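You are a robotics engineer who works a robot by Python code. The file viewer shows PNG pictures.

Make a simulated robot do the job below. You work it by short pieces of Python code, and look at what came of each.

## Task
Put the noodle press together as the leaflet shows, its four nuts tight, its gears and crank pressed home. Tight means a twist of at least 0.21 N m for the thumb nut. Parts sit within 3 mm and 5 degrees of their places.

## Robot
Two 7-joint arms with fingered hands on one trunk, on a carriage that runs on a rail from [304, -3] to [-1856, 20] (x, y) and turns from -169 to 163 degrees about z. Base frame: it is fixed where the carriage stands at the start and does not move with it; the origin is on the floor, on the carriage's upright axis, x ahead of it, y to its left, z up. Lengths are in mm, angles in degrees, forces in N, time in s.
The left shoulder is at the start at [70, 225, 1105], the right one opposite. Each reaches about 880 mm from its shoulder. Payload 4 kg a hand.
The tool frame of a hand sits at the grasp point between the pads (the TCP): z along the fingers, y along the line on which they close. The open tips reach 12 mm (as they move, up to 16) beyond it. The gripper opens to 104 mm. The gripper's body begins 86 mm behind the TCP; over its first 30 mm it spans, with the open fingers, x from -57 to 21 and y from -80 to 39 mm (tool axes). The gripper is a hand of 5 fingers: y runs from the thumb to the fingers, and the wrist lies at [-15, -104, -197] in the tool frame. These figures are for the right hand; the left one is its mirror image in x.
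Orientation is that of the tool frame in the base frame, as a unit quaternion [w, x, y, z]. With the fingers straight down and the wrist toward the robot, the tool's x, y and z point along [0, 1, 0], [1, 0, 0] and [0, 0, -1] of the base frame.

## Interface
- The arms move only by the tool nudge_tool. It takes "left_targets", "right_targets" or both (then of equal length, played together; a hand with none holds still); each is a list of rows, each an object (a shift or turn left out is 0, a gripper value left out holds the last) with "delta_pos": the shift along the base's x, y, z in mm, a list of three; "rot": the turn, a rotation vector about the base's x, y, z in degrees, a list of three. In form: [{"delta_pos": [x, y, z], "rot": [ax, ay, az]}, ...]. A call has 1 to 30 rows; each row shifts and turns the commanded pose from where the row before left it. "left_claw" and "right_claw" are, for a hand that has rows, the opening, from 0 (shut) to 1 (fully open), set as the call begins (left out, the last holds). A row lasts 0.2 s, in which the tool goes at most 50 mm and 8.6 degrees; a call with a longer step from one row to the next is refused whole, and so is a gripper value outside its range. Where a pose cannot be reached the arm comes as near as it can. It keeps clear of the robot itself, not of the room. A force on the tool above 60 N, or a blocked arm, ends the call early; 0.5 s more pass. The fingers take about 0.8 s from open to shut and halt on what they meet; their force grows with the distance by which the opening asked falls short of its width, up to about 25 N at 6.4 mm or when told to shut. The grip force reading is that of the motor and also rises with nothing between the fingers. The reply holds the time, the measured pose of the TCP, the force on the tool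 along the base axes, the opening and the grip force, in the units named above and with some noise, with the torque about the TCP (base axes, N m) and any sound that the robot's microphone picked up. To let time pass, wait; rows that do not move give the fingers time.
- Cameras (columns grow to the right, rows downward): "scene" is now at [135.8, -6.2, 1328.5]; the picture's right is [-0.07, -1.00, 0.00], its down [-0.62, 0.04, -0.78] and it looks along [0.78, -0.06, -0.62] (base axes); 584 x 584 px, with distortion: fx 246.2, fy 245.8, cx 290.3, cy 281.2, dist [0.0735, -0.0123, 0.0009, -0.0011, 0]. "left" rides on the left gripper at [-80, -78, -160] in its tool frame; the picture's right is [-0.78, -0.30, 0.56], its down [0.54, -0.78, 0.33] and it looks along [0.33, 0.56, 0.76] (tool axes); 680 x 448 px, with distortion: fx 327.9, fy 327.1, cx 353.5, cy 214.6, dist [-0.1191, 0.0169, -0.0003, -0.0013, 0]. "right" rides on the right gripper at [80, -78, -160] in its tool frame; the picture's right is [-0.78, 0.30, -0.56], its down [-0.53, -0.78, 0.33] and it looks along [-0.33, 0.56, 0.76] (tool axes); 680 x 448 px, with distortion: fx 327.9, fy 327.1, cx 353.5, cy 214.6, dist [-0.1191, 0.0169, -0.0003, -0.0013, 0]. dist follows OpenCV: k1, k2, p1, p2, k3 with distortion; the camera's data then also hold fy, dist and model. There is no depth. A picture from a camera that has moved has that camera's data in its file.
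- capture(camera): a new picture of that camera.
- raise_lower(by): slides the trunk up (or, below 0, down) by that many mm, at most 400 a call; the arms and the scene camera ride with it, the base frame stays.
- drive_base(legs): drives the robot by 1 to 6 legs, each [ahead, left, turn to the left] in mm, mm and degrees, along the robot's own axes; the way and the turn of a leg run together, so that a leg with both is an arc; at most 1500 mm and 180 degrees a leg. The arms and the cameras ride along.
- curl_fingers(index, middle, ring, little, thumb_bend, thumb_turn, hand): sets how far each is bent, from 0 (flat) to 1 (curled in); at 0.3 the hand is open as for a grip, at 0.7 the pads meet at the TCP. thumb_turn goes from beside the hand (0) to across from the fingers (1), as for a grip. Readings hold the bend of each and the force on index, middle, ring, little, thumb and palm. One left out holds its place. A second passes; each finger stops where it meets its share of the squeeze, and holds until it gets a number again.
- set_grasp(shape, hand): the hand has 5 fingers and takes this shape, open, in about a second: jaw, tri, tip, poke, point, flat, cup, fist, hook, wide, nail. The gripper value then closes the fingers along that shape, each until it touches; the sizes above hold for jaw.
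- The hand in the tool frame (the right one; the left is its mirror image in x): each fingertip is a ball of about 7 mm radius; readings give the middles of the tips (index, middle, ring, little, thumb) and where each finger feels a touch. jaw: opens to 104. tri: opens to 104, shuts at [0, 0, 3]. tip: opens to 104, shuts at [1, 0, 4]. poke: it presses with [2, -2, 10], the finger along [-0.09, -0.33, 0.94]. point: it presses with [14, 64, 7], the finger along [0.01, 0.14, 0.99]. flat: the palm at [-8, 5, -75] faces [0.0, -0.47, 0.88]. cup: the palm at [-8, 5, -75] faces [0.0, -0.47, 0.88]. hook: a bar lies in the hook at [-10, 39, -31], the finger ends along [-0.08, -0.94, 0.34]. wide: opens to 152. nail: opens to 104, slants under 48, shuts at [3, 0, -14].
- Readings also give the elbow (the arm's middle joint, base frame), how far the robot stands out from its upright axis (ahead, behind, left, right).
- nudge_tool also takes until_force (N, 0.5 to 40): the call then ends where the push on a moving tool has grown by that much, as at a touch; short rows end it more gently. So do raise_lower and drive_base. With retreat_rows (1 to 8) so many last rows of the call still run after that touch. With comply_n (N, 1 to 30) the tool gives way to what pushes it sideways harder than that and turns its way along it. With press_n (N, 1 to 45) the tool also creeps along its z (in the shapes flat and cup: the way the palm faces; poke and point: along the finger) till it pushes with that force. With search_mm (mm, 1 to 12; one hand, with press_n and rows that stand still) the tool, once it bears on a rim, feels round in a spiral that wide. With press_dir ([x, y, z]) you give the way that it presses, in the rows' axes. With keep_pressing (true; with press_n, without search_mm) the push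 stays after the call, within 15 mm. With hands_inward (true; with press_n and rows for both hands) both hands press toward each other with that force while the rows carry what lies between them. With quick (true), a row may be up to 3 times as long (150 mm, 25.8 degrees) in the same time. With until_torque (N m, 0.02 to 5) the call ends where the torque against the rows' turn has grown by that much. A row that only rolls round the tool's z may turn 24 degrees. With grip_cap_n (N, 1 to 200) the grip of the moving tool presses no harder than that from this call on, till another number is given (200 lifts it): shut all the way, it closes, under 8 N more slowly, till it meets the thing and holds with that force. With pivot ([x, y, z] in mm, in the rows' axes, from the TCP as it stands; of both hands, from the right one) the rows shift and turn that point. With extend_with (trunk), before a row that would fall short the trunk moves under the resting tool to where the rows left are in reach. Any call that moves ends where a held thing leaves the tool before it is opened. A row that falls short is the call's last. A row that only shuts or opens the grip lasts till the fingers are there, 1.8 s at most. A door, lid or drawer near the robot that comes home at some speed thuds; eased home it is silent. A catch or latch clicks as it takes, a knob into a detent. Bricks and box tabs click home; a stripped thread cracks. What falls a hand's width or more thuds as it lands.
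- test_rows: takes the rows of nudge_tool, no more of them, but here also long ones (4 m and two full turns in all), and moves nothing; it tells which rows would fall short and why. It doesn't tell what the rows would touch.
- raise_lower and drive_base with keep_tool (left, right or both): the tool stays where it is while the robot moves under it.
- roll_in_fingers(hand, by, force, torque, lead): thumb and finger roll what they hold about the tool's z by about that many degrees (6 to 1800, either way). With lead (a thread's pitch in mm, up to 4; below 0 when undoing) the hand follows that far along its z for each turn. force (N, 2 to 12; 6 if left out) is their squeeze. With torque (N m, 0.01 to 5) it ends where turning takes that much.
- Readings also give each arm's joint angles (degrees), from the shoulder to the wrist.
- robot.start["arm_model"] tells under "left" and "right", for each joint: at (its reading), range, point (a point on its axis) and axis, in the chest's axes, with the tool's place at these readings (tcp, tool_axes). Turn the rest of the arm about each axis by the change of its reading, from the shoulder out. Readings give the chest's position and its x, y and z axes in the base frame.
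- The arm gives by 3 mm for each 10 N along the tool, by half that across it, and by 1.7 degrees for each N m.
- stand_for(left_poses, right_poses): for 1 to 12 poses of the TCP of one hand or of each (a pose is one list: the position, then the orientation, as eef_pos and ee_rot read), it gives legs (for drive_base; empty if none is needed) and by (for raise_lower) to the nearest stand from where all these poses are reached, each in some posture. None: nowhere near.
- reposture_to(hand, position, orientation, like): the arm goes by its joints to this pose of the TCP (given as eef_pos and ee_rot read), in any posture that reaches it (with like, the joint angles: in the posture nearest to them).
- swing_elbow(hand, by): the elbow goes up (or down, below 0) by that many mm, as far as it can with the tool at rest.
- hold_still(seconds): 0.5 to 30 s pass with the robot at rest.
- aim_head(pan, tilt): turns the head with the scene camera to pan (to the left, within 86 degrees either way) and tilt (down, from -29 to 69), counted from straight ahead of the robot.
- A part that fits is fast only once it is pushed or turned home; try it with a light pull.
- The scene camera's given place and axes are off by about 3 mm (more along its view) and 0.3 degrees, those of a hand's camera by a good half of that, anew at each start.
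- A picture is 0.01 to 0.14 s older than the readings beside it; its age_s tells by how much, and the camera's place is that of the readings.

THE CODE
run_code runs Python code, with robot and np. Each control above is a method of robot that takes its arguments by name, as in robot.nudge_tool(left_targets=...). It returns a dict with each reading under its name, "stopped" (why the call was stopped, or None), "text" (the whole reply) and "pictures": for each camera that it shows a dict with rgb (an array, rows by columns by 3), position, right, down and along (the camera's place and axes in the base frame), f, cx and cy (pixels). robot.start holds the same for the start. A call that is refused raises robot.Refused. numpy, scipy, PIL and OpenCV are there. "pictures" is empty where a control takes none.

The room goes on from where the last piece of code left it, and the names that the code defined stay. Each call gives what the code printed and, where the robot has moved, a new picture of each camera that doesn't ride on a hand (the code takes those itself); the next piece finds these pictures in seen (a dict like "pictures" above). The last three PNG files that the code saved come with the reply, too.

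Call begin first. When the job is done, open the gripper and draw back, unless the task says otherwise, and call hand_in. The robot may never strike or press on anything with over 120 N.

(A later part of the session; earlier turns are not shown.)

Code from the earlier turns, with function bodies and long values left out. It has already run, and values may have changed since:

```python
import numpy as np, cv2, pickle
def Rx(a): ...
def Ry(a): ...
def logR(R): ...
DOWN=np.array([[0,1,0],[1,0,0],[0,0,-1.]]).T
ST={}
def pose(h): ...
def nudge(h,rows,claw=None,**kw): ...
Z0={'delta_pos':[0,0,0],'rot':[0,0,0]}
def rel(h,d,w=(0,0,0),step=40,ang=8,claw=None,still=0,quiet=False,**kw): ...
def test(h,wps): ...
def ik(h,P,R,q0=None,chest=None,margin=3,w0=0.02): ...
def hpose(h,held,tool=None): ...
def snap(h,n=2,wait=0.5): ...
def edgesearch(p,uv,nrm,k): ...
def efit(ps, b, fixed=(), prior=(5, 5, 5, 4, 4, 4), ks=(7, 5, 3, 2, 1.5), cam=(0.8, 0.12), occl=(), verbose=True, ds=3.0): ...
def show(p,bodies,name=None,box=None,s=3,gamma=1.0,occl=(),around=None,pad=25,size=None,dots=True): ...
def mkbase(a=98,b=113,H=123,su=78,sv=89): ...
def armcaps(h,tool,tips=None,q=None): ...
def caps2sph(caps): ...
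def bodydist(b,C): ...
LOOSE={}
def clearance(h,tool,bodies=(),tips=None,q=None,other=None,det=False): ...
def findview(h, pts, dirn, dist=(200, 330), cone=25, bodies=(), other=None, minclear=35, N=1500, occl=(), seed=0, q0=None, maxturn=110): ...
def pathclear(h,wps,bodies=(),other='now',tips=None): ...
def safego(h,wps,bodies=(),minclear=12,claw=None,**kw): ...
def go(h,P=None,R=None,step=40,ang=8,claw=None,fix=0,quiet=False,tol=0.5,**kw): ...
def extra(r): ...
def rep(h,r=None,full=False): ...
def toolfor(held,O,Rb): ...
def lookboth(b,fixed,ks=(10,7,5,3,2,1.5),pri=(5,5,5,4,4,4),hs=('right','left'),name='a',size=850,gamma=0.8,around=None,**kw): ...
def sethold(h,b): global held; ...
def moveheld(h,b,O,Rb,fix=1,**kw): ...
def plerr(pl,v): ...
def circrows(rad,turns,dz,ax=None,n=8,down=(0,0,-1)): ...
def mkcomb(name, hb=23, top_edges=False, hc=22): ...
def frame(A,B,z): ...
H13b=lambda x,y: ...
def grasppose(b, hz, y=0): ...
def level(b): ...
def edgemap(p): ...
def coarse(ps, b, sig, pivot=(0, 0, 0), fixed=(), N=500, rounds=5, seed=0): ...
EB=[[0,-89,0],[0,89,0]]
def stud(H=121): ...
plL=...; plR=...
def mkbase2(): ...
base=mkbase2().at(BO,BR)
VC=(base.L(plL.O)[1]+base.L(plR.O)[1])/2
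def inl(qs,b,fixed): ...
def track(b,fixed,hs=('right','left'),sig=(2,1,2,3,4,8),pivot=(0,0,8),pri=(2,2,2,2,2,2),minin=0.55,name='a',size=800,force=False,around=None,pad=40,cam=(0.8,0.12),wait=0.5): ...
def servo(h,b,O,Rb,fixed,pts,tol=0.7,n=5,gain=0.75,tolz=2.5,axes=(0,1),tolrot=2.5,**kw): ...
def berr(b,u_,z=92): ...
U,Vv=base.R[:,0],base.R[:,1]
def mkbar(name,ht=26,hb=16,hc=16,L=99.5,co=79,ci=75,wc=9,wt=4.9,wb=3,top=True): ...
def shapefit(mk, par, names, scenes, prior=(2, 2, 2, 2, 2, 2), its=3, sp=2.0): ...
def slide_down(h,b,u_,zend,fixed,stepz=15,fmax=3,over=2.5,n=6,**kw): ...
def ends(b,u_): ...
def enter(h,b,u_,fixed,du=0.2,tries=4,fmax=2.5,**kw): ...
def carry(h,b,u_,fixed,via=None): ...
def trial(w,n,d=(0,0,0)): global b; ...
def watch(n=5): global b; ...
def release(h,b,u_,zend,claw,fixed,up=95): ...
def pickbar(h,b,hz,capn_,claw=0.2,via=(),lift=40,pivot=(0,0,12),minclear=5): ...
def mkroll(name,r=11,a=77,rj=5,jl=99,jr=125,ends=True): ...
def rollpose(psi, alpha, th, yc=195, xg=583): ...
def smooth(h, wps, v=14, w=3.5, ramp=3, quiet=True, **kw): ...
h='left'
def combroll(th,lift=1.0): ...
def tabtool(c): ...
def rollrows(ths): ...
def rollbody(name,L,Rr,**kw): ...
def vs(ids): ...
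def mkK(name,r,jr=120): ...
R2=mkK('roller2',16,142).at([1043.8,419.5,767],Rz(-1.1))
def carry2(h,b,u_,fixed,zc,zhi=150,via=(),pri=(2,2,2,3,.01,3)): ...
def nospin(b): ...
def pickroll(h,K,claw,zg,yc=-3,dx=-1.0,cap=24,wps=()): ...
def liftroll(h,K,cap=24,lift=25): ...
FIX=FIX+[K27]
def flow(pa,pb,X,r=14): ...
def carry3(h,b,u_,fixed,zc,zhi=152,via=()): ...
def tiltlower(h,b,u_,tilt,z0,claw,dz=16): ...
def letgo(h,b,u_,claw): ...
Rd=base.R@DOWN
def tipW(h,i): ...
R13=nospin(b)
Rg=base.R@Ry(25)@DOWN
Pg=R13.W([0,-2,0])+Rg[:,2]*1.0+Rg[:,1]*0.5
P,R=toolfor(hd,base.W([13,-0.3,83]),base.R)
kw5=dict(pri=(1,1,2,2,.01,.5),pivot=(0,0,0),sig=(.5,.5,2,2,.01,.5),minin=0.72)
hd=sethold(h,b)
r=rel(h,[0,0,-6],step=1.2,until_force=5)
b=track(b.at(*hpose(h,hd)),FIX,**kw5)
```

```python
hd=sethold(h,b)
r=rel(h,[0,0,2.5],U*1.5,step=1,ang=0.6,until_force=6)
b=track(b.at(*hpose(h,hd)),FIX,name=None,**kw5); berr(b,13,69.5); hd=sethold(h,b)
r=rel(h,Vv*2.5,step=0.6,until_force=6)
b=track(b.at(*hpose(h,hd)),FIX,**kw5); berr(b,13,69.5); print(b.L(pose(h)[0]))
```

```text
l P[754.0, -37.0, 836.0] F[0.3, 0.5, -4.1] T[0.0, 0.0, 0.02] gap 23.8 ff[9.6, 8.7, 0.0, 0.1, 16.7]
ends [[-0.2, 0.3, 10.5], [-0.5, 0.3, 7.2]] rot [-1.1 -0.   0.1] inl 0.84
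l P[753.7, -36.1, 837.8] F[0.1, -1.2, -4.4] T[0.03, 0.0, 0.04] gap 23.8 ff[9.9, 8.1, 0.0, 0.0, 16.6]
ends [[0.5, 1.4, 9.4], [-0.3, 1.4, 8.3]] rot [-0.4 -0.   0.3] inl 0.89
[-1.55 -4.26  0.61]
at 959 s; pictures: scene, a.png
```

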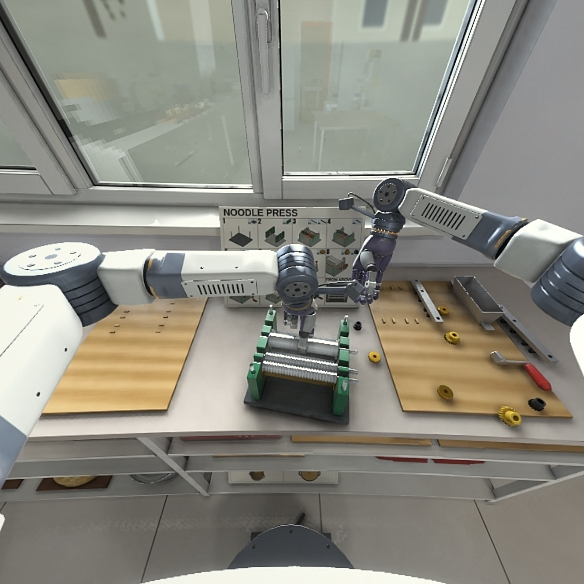

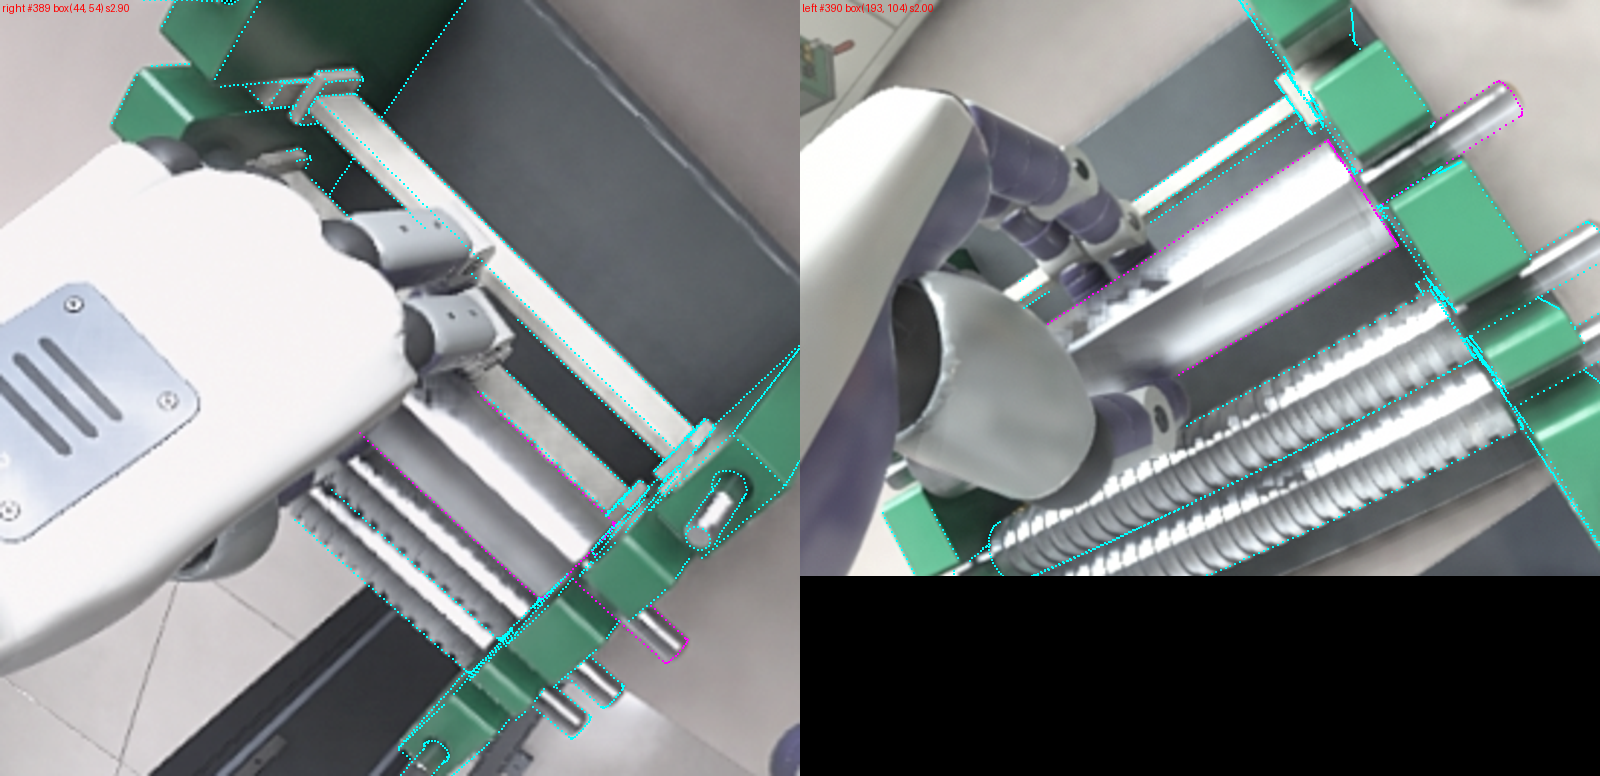

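```python
hd=sethold(h,b)
r=rel(h,[0,0,-3],step=1,until_force=5,quiet=True)
r=rel(h,-Vv*0.8+[0,0,-7],step=1.2,until_force=4.5)
b=track(b.at(*hpose(h,hd)),FIX,name='b',**kw5); berr(b,13,69.5); print(b.L(pose(h)[0]))
e=ends(b,13)[:,2]+22.5
if e.max()<7: b=letgo(h,b,13,(0.25,0.31))
```

```text
l P[754.0, -36.4, 828.5] F[0.8, 0.7, 1.6] T[-0.03, -0.15, 0.04] gap 23.4 ff[9.7, 13.8, 0.0, 0.0, 17.6]
ends [[0.6, 1.0, 1.4], [-0.8, 1.0, 1.0]] rot [-0.1 -0.4  0.4] inl 0.89
[-0.92 -4.28 -0.9 ]
l P[753.8, -37.0, 828.6] F[1.2, 0.6, 0.5] T[-0.02, -0.06, -0.01] gap 26.4 ff[0.6, 5.1, 0.0, 0.0, 0.6]
l P[753.8, -37.3, 830.7] F[-0.2, 0.6, 3.6] T[-0.01, -0.06, 0.04] gap 35.5 ff[0.0, 2.9, 0.0, 0.1, 0.9]
l P[766.3, -39.0, 856.7] F[0.1, -0.3, 0.5] T[0.01, -0.06, 0.0] gap 33.8 ff[0.0, 0.1, 0.1, 0.0, 0.0]
ends [[0.7, 0.7, 0.6], [-0.6, 0.7, 0.6]] rot [-0.   0.   0.4] inl 0.85
at 969 s; pictures: scene, b.png, a.png
```

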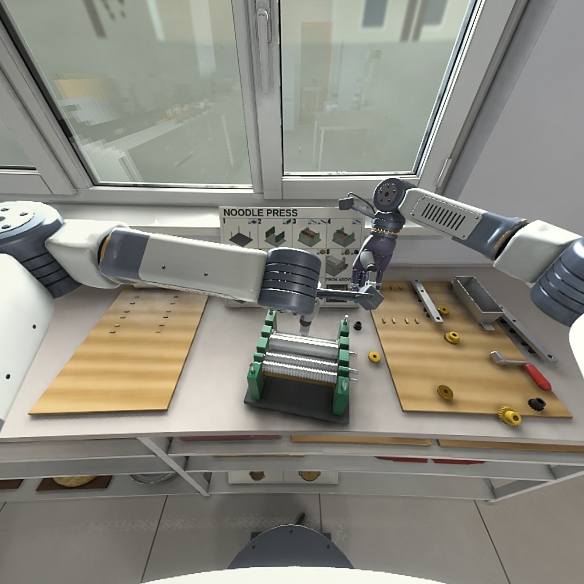

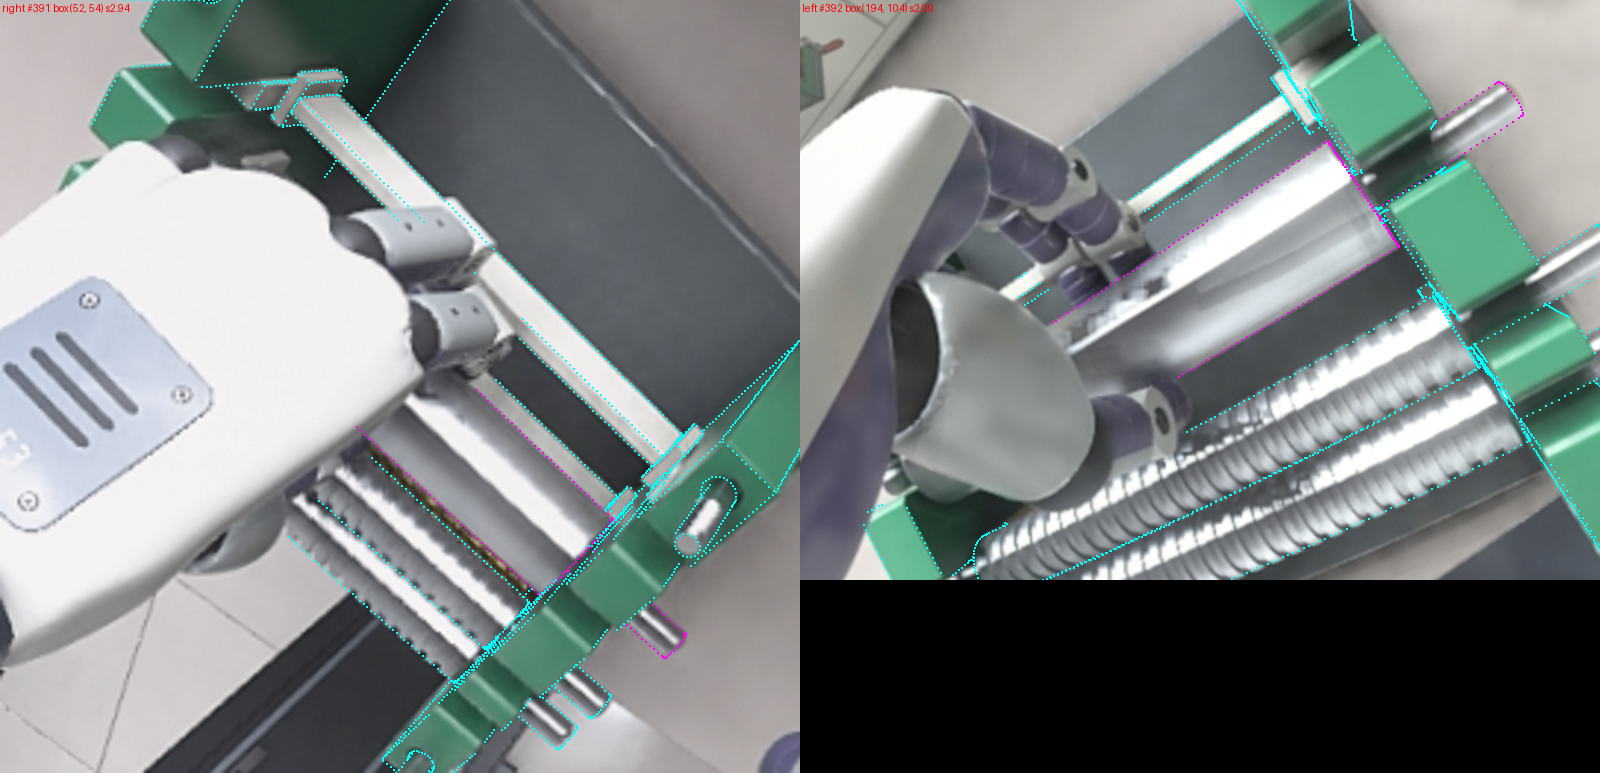

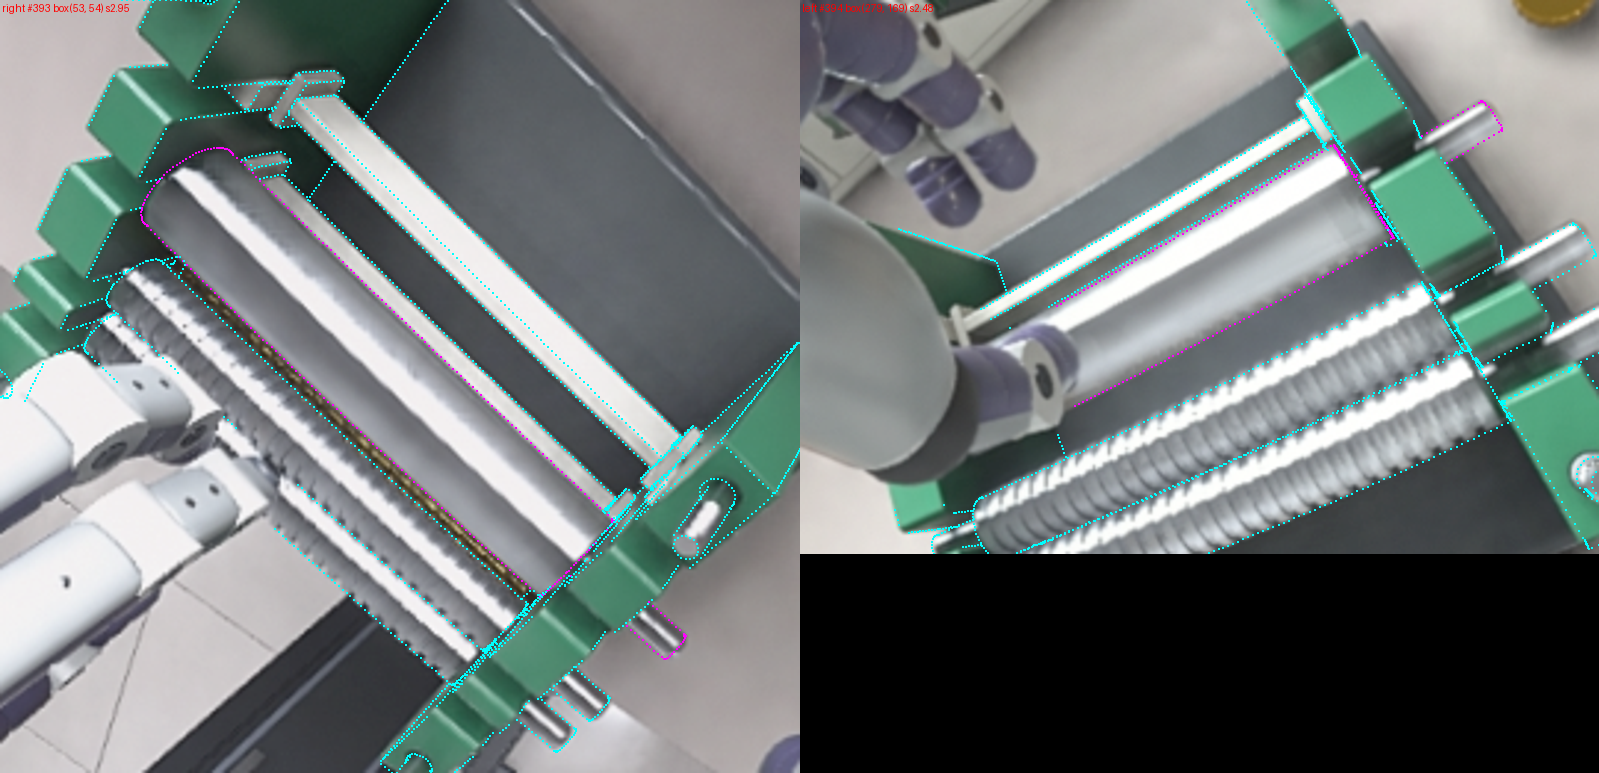

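```python
R13=nospin(b); FIX=FIX+[R13]
oth=armcaps('right',pose('right'),q=ST['right_joint angles'])
for ti_ in (30,40,45):
    T=(base.W([47,-4,77]),base.R@Ry(ti_)@DOWN); q,e=ik(h,*T); print(ti_,e,np.round(q),clearance(h,T,[base,plL,plR],q=q,other=oth,det=True),test(h,[T])[:30])
LOOSE.pop('leftparts')
P,R=pose(h)
Pg,Rg=R2.W([0,-4.5,0]),R2.R@DOWN
pathclear(h,[(P+[30,200,10],R),([980,415,850],Rg),(Pg+[0,0,50],Rg),(Pg,Rg)],FIX); print(test(h,[(P+[30,200,10],R),([980,415,850],Rg),(Pg+[0,0,50],Rg),(Pg,Rg)])[:200])
print(clearance(h,(Pg+[0,0,50],Rg),det=True),clearance(h,(Pg+[0,0,90],Rg),det=True))
```

```text
30 0.01147504756284061 [ 83.  13. -90.  89.  77. -86.  66.] {'base': 42.1, 'plate': 36.6} every row is in reach
left fin
40 0.015622695278311553 [ 81.   9. -86.  79.  83. -92.  59.] {'base': 42.8, 'plate': 35.8, 'other': 40.2} every row is in reach
left fin
45 0.01806919529205781 [ 80.   7. -85.  73.  86. -95.  55.] {'base': 42.9, 'plate': 35.7, 'other': 29.9} every row is in reach
left fin
path {'base': 50.9, 'room': 11.9} ikerr 0.0 q [ 77.  43. -91.  46.  87. -39.   5.]
every row is in reach
left fingertips at the last pose, as now bent (base frame): [[1068.0, 408.0, 763.0], [1068.0, 426.0, 763.0], [1038.0, 442.0, 823.0], [1037.0, 453.0, 829.0], [1021.0, 418.0, 764.0
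{'room': 14.6} {'room': 6.4}
at 969 s; pictures: scene
```

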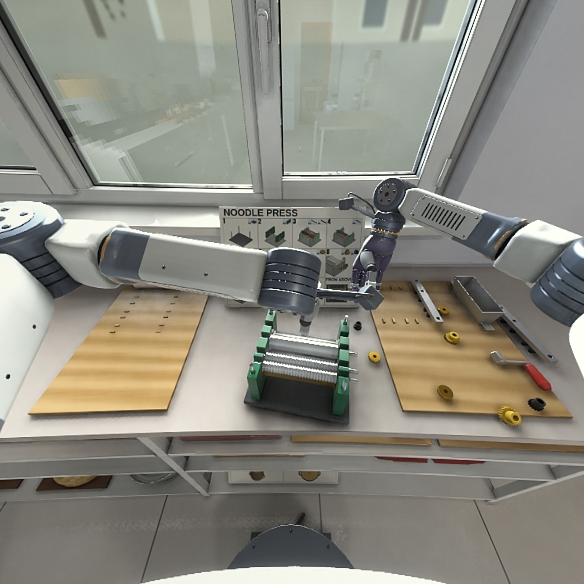

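```python
for w in [(P+[30,200,10],R),([980,415,850],Rg)]: go(h,*w,claw=0.40,quiet=True)
go(h,Pg+[0,0,40],Rg,step=12,quiet=True,until_force=None) if False else go(h,Pg+[0,0,40],Rg,step=12,quiet=True)
b=track(R2,[],hs=(h,),pri=(2,2,0.5,.1,.01,1),name='b',size=1100,pivot=(0,0,0)); print(b.O,logR(b.R),'%.2f'%b.score,b.L(pose(h)[0]))
R2=level(b)
p=snap(h,4); show(p,[R2],'a',size=900,dots=False,gamma=0.55,around=R2.W([[0,-75,0],[0,-145,0]]))
```

```text
[1043.19  418.36  767.11] [ 0.   -0.   -0.57] 0.88 [ 5.22 -1.41 40.39]
at 976 s; pictures: scene, b.png, a.png
```

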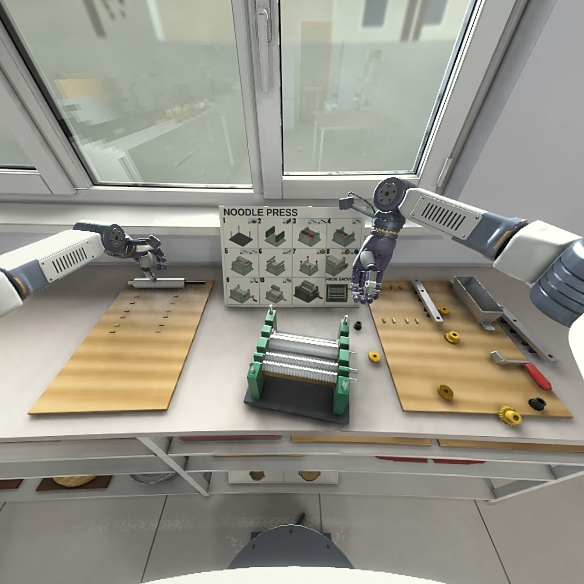

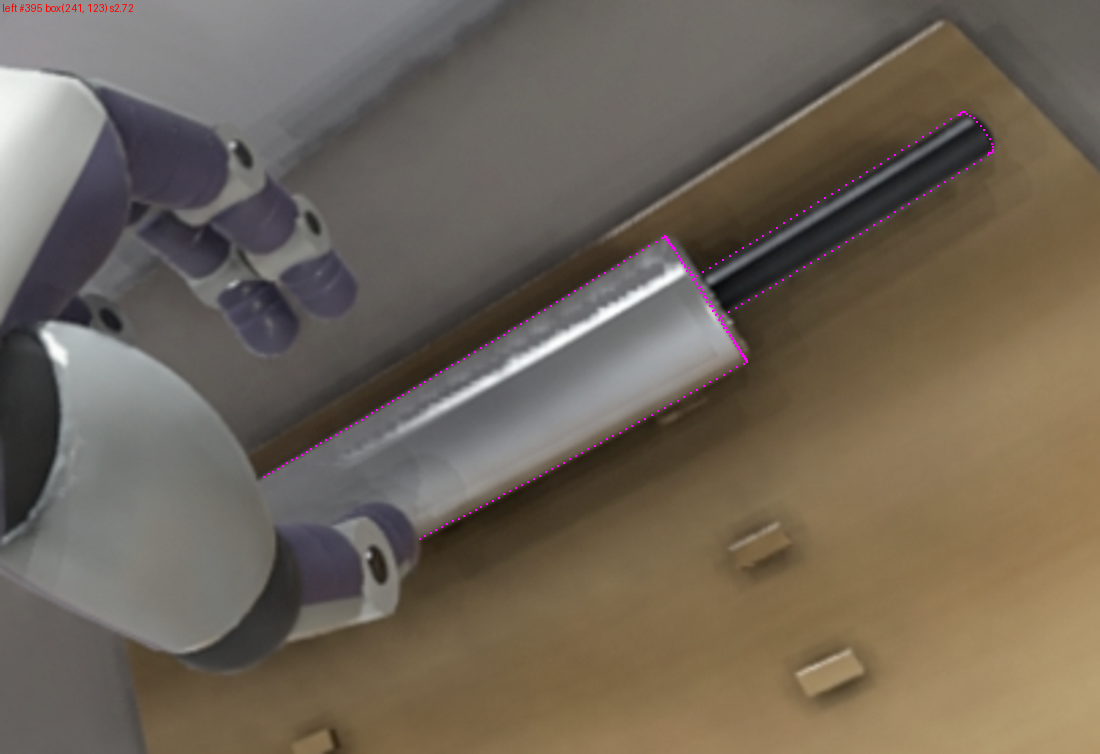

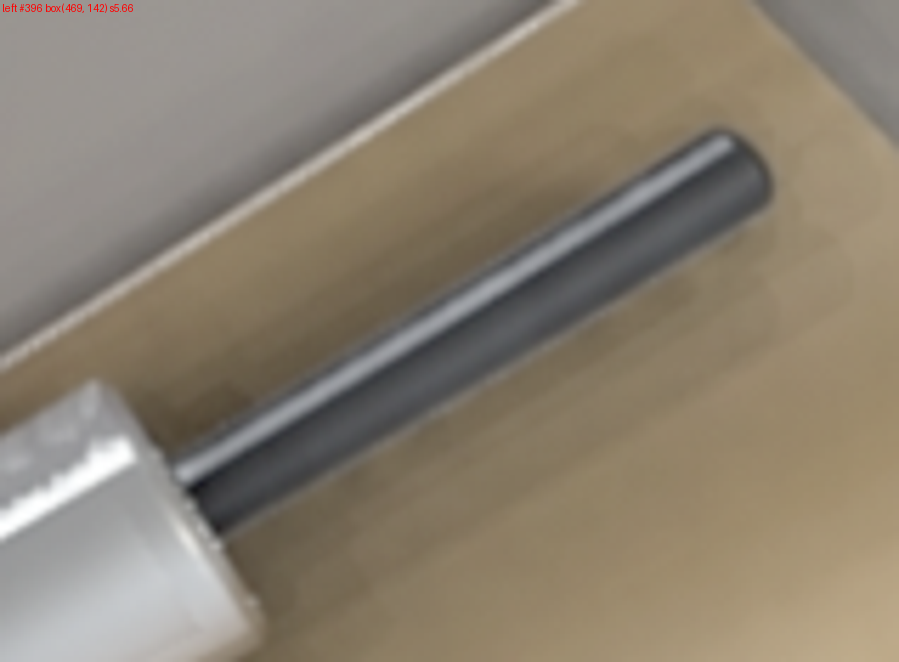

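```python
Pg,Rg=R2.W([0,-5,-0.7]),R2.R@DOWN
go(h,Pg+[0,0,26],Rg,step=6,quiet=True,until_force=4,fix=1); go(h,Pg+[0,0,8],Rg,step=4,quiet=True,until_force=4)
go(h,Pg,Rg,step=2,until_force=4,fix=1,tol=0.7); print(R2.L(pose(h)[0]))
r=nudge(h,[Z0]*4,claw=0,grip_cap_n=20); rep(h,r); print(ST['left_touch'])
hd=sethold(h,R2); r=rel(h,[-2,0,14],step=4,quiet=True)
r=nudge(h,[Z0]*2,claw=0.19); rep(h,r); print(ST['left_touch'])
b=R2.at(*hpose(h,hd))
for i in range(2):
    b=track(b,[],hs=(h,),pri=(1,1,2,2,.01,1),wait=1.5,pivot=(0,0,0),sig=(1,1,2,2,.01,1),minin=.7); print('TCP in part',b.L(pose(h)[0]),logR(b.R),'%.2f'%b.score,ST['left_finger_gap'],ST['left_finger forces'],ST['left_touch'])
```

```text
l P[1043.7, 412.4, 766.7] F[-0.2, -0.2, 0.2] T[-0.02, -0.02, -0.01] gap 41.8 ff[0.1, 0.0, 0.1, 0.1, 0.0]
[ 0.57 -5.96 -0.41]
l P[1043.2, 414.5, 766.1] F[0.6, -0.1, -0.6] T[0.02, 0.0, 0.03] gap 25.3 ff[8.8, 9.3, 0.0, 0.0, 17.6]
[[-8.9, 15.3, 3.3], [8.2, 15.0, 3.3], None, None, [0.3, -16.2, 2.4]]
l P[1041.8, 415.4, 779.8] F[1.1, -0.9, -4.5] T[0.03, 0.01, -0.03] gap 23.8 ff[4.8, 7.7, 0.0, 0.0, 13.0]
[[-8.2, 12.8, 0.5], [9.4, 14.9, 2.0], None, None, [0.2, -15.4, 1.1]]
coarse [ 0.1  2.3  2.5 -6.4  0.  -0.1]
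inliers 0.13, after search 0.22
TCP in part [-0.61 -5.44 -4.88] [-6.46  0.04 -0.94] 0.22 23.1 [5.7, 8.1, 0.0, 0.0, 14.6, 0.0] [[-7.2, 13.4, 1.7], [8.7, 15.0, 2.0], None, None, [0.9, -14.9, 0.9]]
coarse [-0.8 -0.3  1.4 -7.1  0.   1.3]
inliers 0.23, after search 0.85
TCP in part [ 0.87 -4.35 -6.66] [-12.41   0.29   1.31] 0.85 23.5 [4.7, 7.5, 0.1, 0.0, 12.7, 0.1] [[-8.5, 12.8, 0.6], [9.5, 15.5, 2.0], None, None, [1.0, -15.7, 1.1]]
at 989 s; pictures: scene, a.png
```

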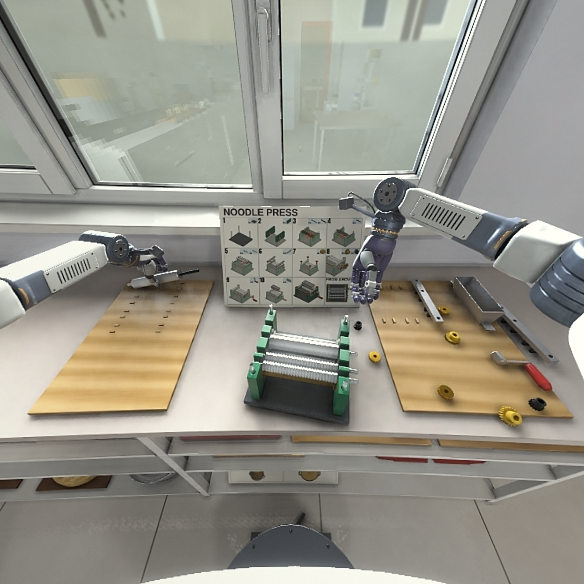

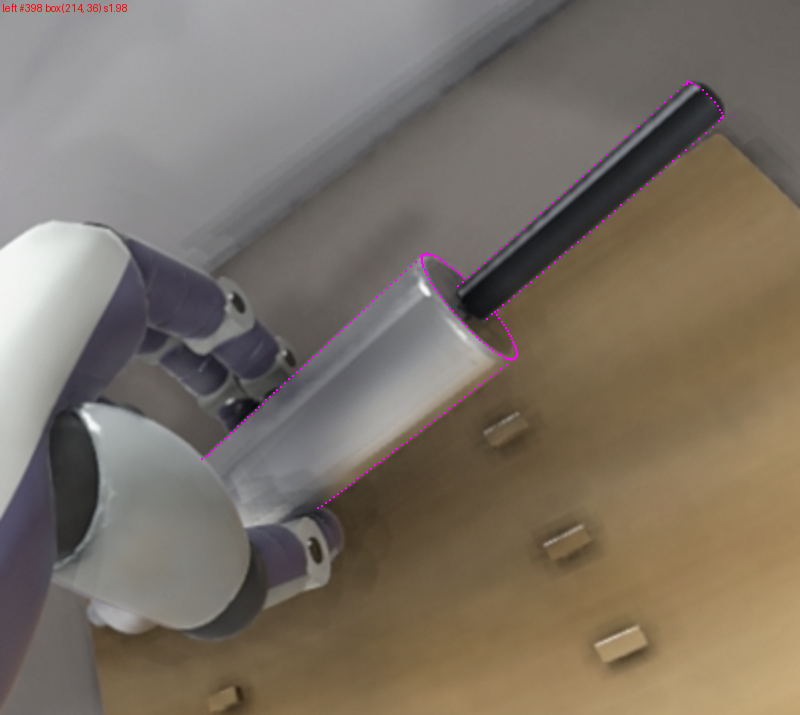

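```python
r=rel(h,[1.5,0,-13.5],step=2,until_force=5)
for c in (0.26,0.38): r=nudge(h,[Z0]*2,claw=c)
rep(h)
b=track(R2,[],hs=(h,),pri=(1,3,.4,.3,.01,1),name='b',size=900,pivot=(0,0,0),sig=(1,3,.5,.3,.01,1),minin=.7); print(b.O,logR(b.R),'%.2f'%b.score,b.L(pose(h)[0]))
```

```text
l P[1042.0, 415.2, 768.7] F[-0.1, -0.7, -2.6] T[0.04, 0.04, 0.0] gap 23.3 ff[5.3, 6.8, 0.0, 0.0, 12.3]
l P[1043.0, 412.8, 767.0] F[0.3, 0.2, -0.2] T[0.01, -0.02, 0.02] gap 40.2 ff[0.0, 0.1, 0.0, 0.0, 0.0]
[1044.75  418.71  767.24] [ 0.12 -0.   -0.33] 0.73 [-1.72 -6.02 -0.12]
at 994 s; pictures: scene, b.png
```

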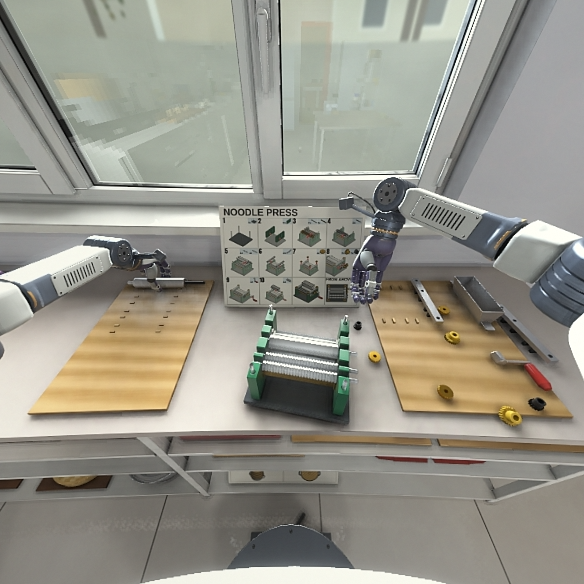

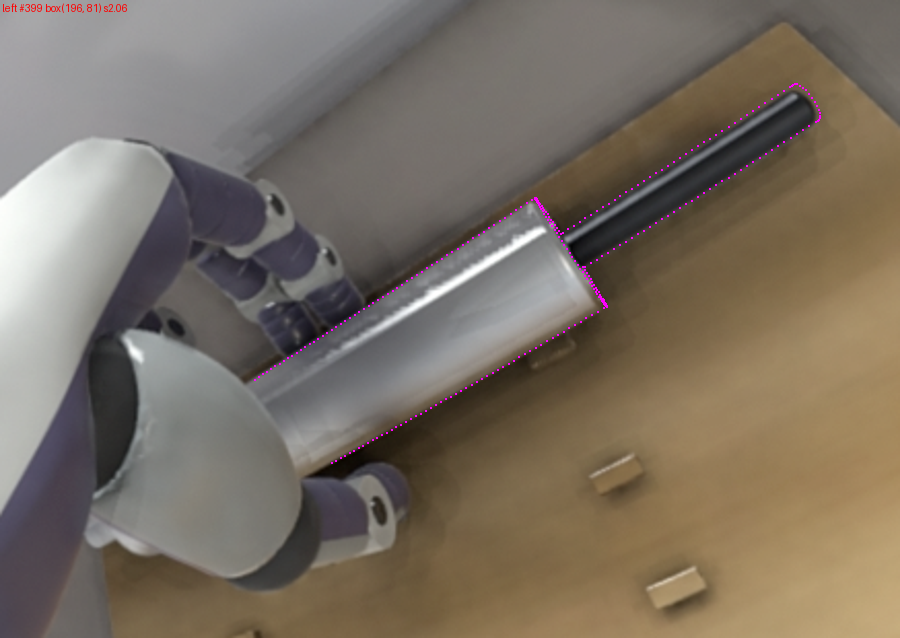

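```python
R2=level(b); P,R=pose(h)
go(h,R2.W([-0.5,-1.5,-0.2]),R2.R@DOWN,step=1.5,until_force=4,fix=1,tol=0.7); print(R2.L(pose(h)[0]))
r=nudge(h,[Z0]*4,claw=0.19); rep(h,r); print(ST['left_touch'])
hd=sethold(h,R2); r=rel(h,[-2,0,16],step=4,quiet=True)
b=R2.at(*hpose(h,hd))
for i in range(3):
    b=track(b,[],hs=(h,),pri=(1,1,2,2,.01,1),wait=1.5,pivot=(0,0,0),sig=(1,1,2,3,.01,1),minin=.7); print('TCP in part',b.L(pose(h)[0]),logR(b.R),'%.2f'%b.score,ST['left_finger_gap'],ST['left_finger forces'],ST['left_touch'])
```

```text
l P[1044.6, 418.0, 766.3] F[-0.4, -0.5, 0.5] T[-0.01, -0.04, -0.05] gap 40.2 ff[0.0, 0.0, 0.0, 0.1, 0.0]
[-0.15 -0.71 -0.94]
l P[1044.4, 417.7, 766.2] F[-0.2, -0.7, 0.8] T[-0.04, 0.0, -0.01] gap 25.4 ff[9.5, 8.0, 0.1, 0.0, 17.9]
[[-8.2, 16.5, 4.0], [8.8, 16.7, 4.6], None, None, [-0.2, -15.0, 2.9]]
TCP in part [-0.86 -1.59 -1.27] [ 3.33  0.24 -0.8 ] 0.91 24.4 [9.0, 7.9, 0.0, 0.1, 17.0, 0.0] [[-8.1, 15.9, 3.8], [7.9, 15.2, 4.2], None, None, [0.0, -14.2, 2.8]]
TCP in part [-0.87 -1.48 -1.32] [ 2.7   0.25 -0.89] 0.89 25.1 [9.6, 8.4, 0.1, 0.1, 18.0, 0.1] [[-9.8, 16.1, 3.3], [8.5, 16.3, 4.2], None, None, [0.5, -15.6, 2.5]]
TCP in part [-0.98 -1.17 -1.02] [2.49 0.22 0.25] 0.87 25.0 [9.7, 7.9, 0.1, 0.0, 17.6, 0.0] [[-9.2, 15.7, 4.1], [8.8, 16.3, 3.8], None, None, [-0.7, -15.5, 3.1]]
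at 1003 s; pictures: scene, a.png
```

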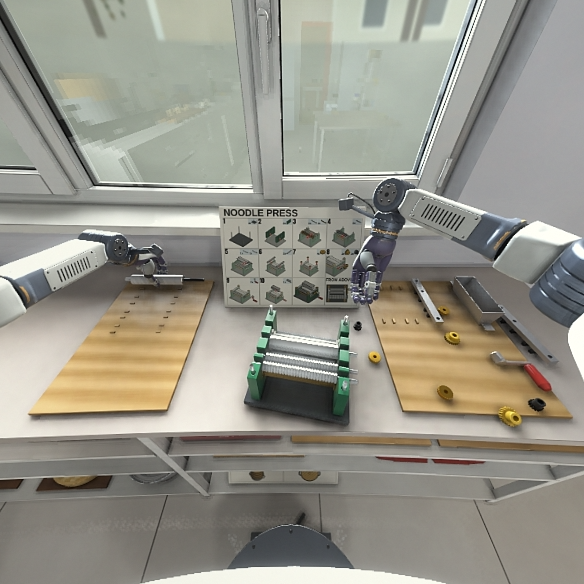

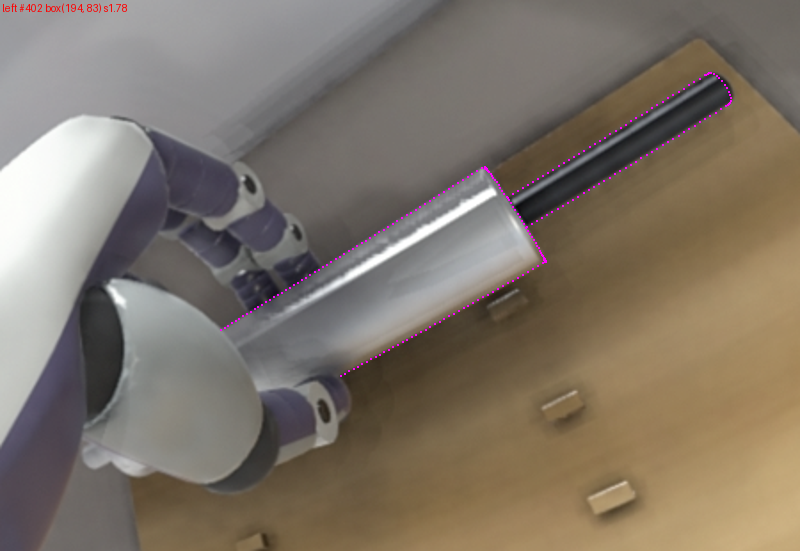

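```python
C_,r_=caps2sph(oth)
print([round((bodydist(R2.at(base.W([47,0,z]),base.R),C_)-r_).min()) for z in (152,120,90,70)])
P,R=pose(h)
b=carry3(h,b,47,FIX,117,via=[(P+[-70,0,25],R),([850,400,880],R)])
```

```text
[44, 60, 69, 80]
path {'room': 42.5, 'base': 20.6, 'plate': 47.1, 'roller': 20.1, 'scraper': 51.8, 'cutter2': 49.7} ikerr 0.0 q [ 88.  21. -94. 115.  49. -81.  89.]
l P[789.8, -39.2, 911.1] F[0.6, -0.6, -3.9] T[-0.02, 0.02, 0.03] gap 24.7 ff[9.3, 8.2, 0.0, 0.1, 17.5]
[[-9.0, 15.1, 4.0], [9.6, 16.3, 4.0], None, None, [0.0, -16.1, 3.0]]
ends [[-1.3, 2.4, 80.7], [0.6, 2.4, 79.5]] rot [-0.4  0.2 -0.6] inl 0.61
TCP in part [ 1.23 -1.32  3.32]
ends [[-2.1, -0.4, 49.4], [-1.0, -0.4, 44.5]] rot [-1.6  0.2 -0.4] inl 0.75
TCP in part [ 0.62 -1.19  2.72]
at 1019 s; pictures: scene, a.png
```

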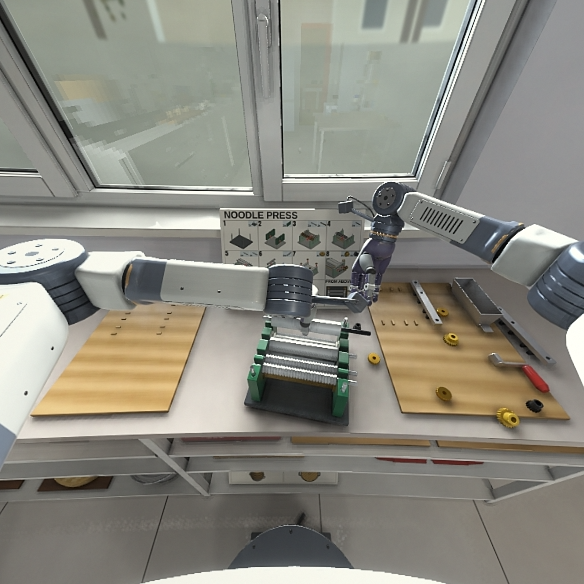

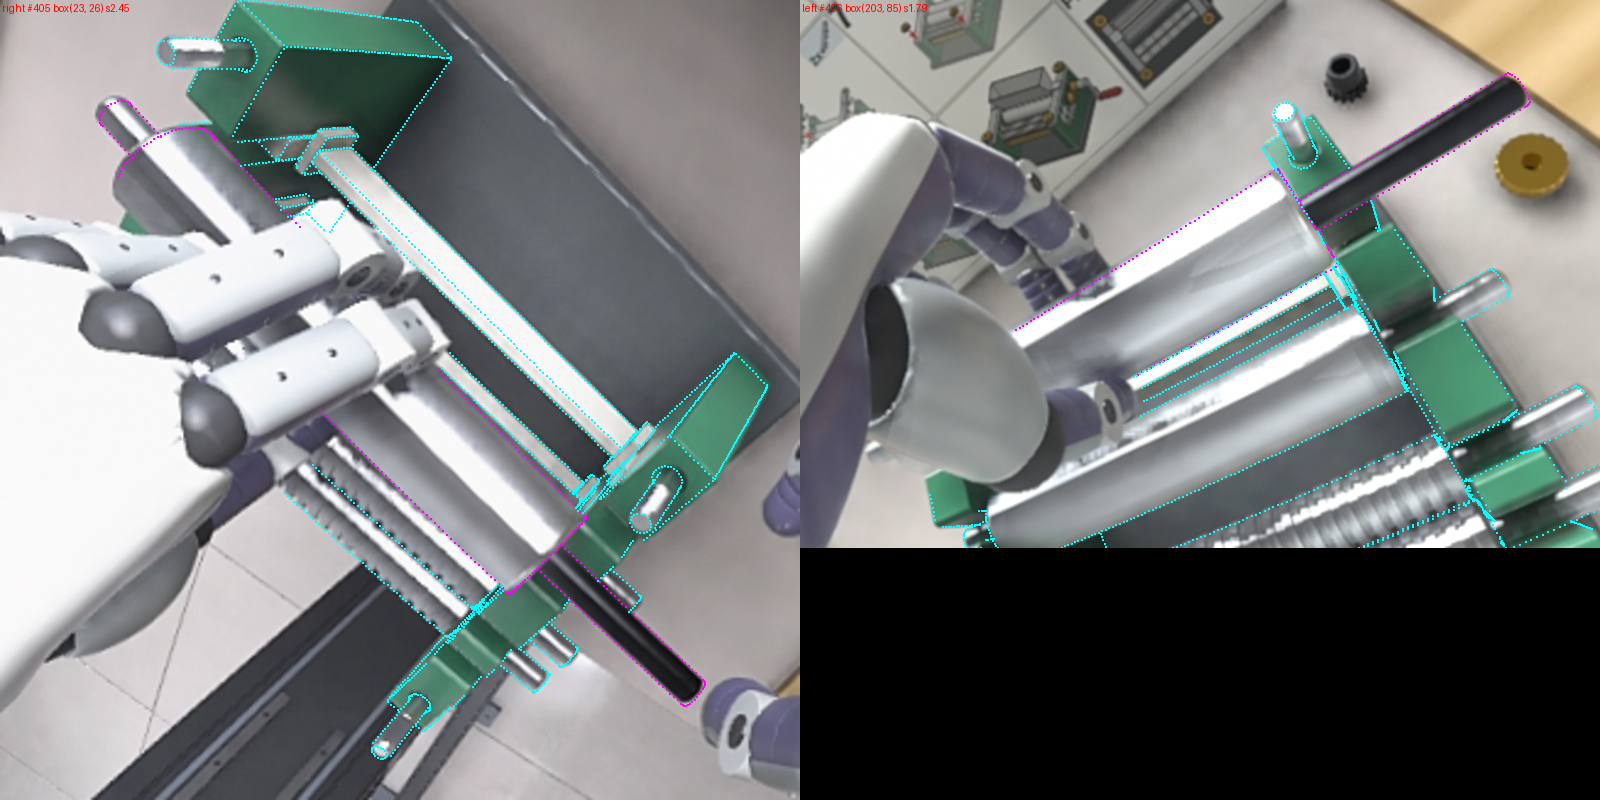

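```python
kw6=dict(pri=(1,1.5,1,1.2,.01,1),pivot=(0,0,0),sig=(1,1,1.5,1.5,.01,1),minin=0.62)
b=servo(h,nospin(b),base.W([47,VC+0.0,111]),base.R,FIX,EB,tol=0.8,n=2,name='b',**kw6)
berr(b,47,69.5); print(b.L(pose(h)[0]))
if np.abs(ends(b,47)[:,:2]).max()<1.4 and b.score>0.6:
    hd=sethold(h,b); e=ends(b,47).mean(0); r=rel(h,-0.6*(U*e[0]+Vv*e[1])+[0,0,-2],step=3,quiet=True); r=rel(h,[0,0,-11],step=2.5,until_force=3.5)
    b=track(b.at(*hpose(h,hd)),FIX,**kw6); berr(b,47,69.5); print('TCP in part',b.L(pose(h)[0])); rep(h); print(ST['left_touch'])
```

```text
cmd [ 1.4  0.  -4.9] [ 1.4 -0.3  0.3] err [[2.4, 0.1, 0.2], [-0.2, 0.1, 2.5]] rot [0.7 0.1 0.9] inl 0.79 F [ 0.5 -0.2 -5.1]
cmd [-0.9  0.1 -1. ] [-0.6  0.1 -0.6] err [[-0.9, 0.7, -0.3], [0.2, 0.7, 0.4]] rot [ 0.2 -0.1 -0.4] inl 0.77 F [-0.2 -0.7 -4.3]
ends [[-0.9, 0.7, 41.2], [0.2, 0.7, 41.9]] rot [ 0.2 -0.1 -0.4] inl 0.77
[ 0.96 -2.51  1.65]
l P[786.5, -40.9, 860.0] F[0.0, 0.5, -3.8] T[0.02, 0.0, -0.03] gap 25.0 ff[9.0, 8.4, 0.1, 0.0, 17.6]
ends [[-2.4, 0.6, 28.3], [-0.8, 0.6, 29.8]] rot [ 0.5 -0.1 -0.5] inl 0.81
TCP in part [-0.64 -2.27  2.86]
l P[786.4, -41.0, 860.0] F[-0.4, 0.0, -4.1] T[0.0, 0.03, -0.03] gap 25.0 ff[9.0, 8.5, 0.0, 0.0, 17.6]
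[[-9.2, 15.8, 4.5], [9.0, 15.6, 4.7], None, None, [0.2, -14.7, 2.6]]
at 1024 s; pictures: scene, b.png, a.png
```

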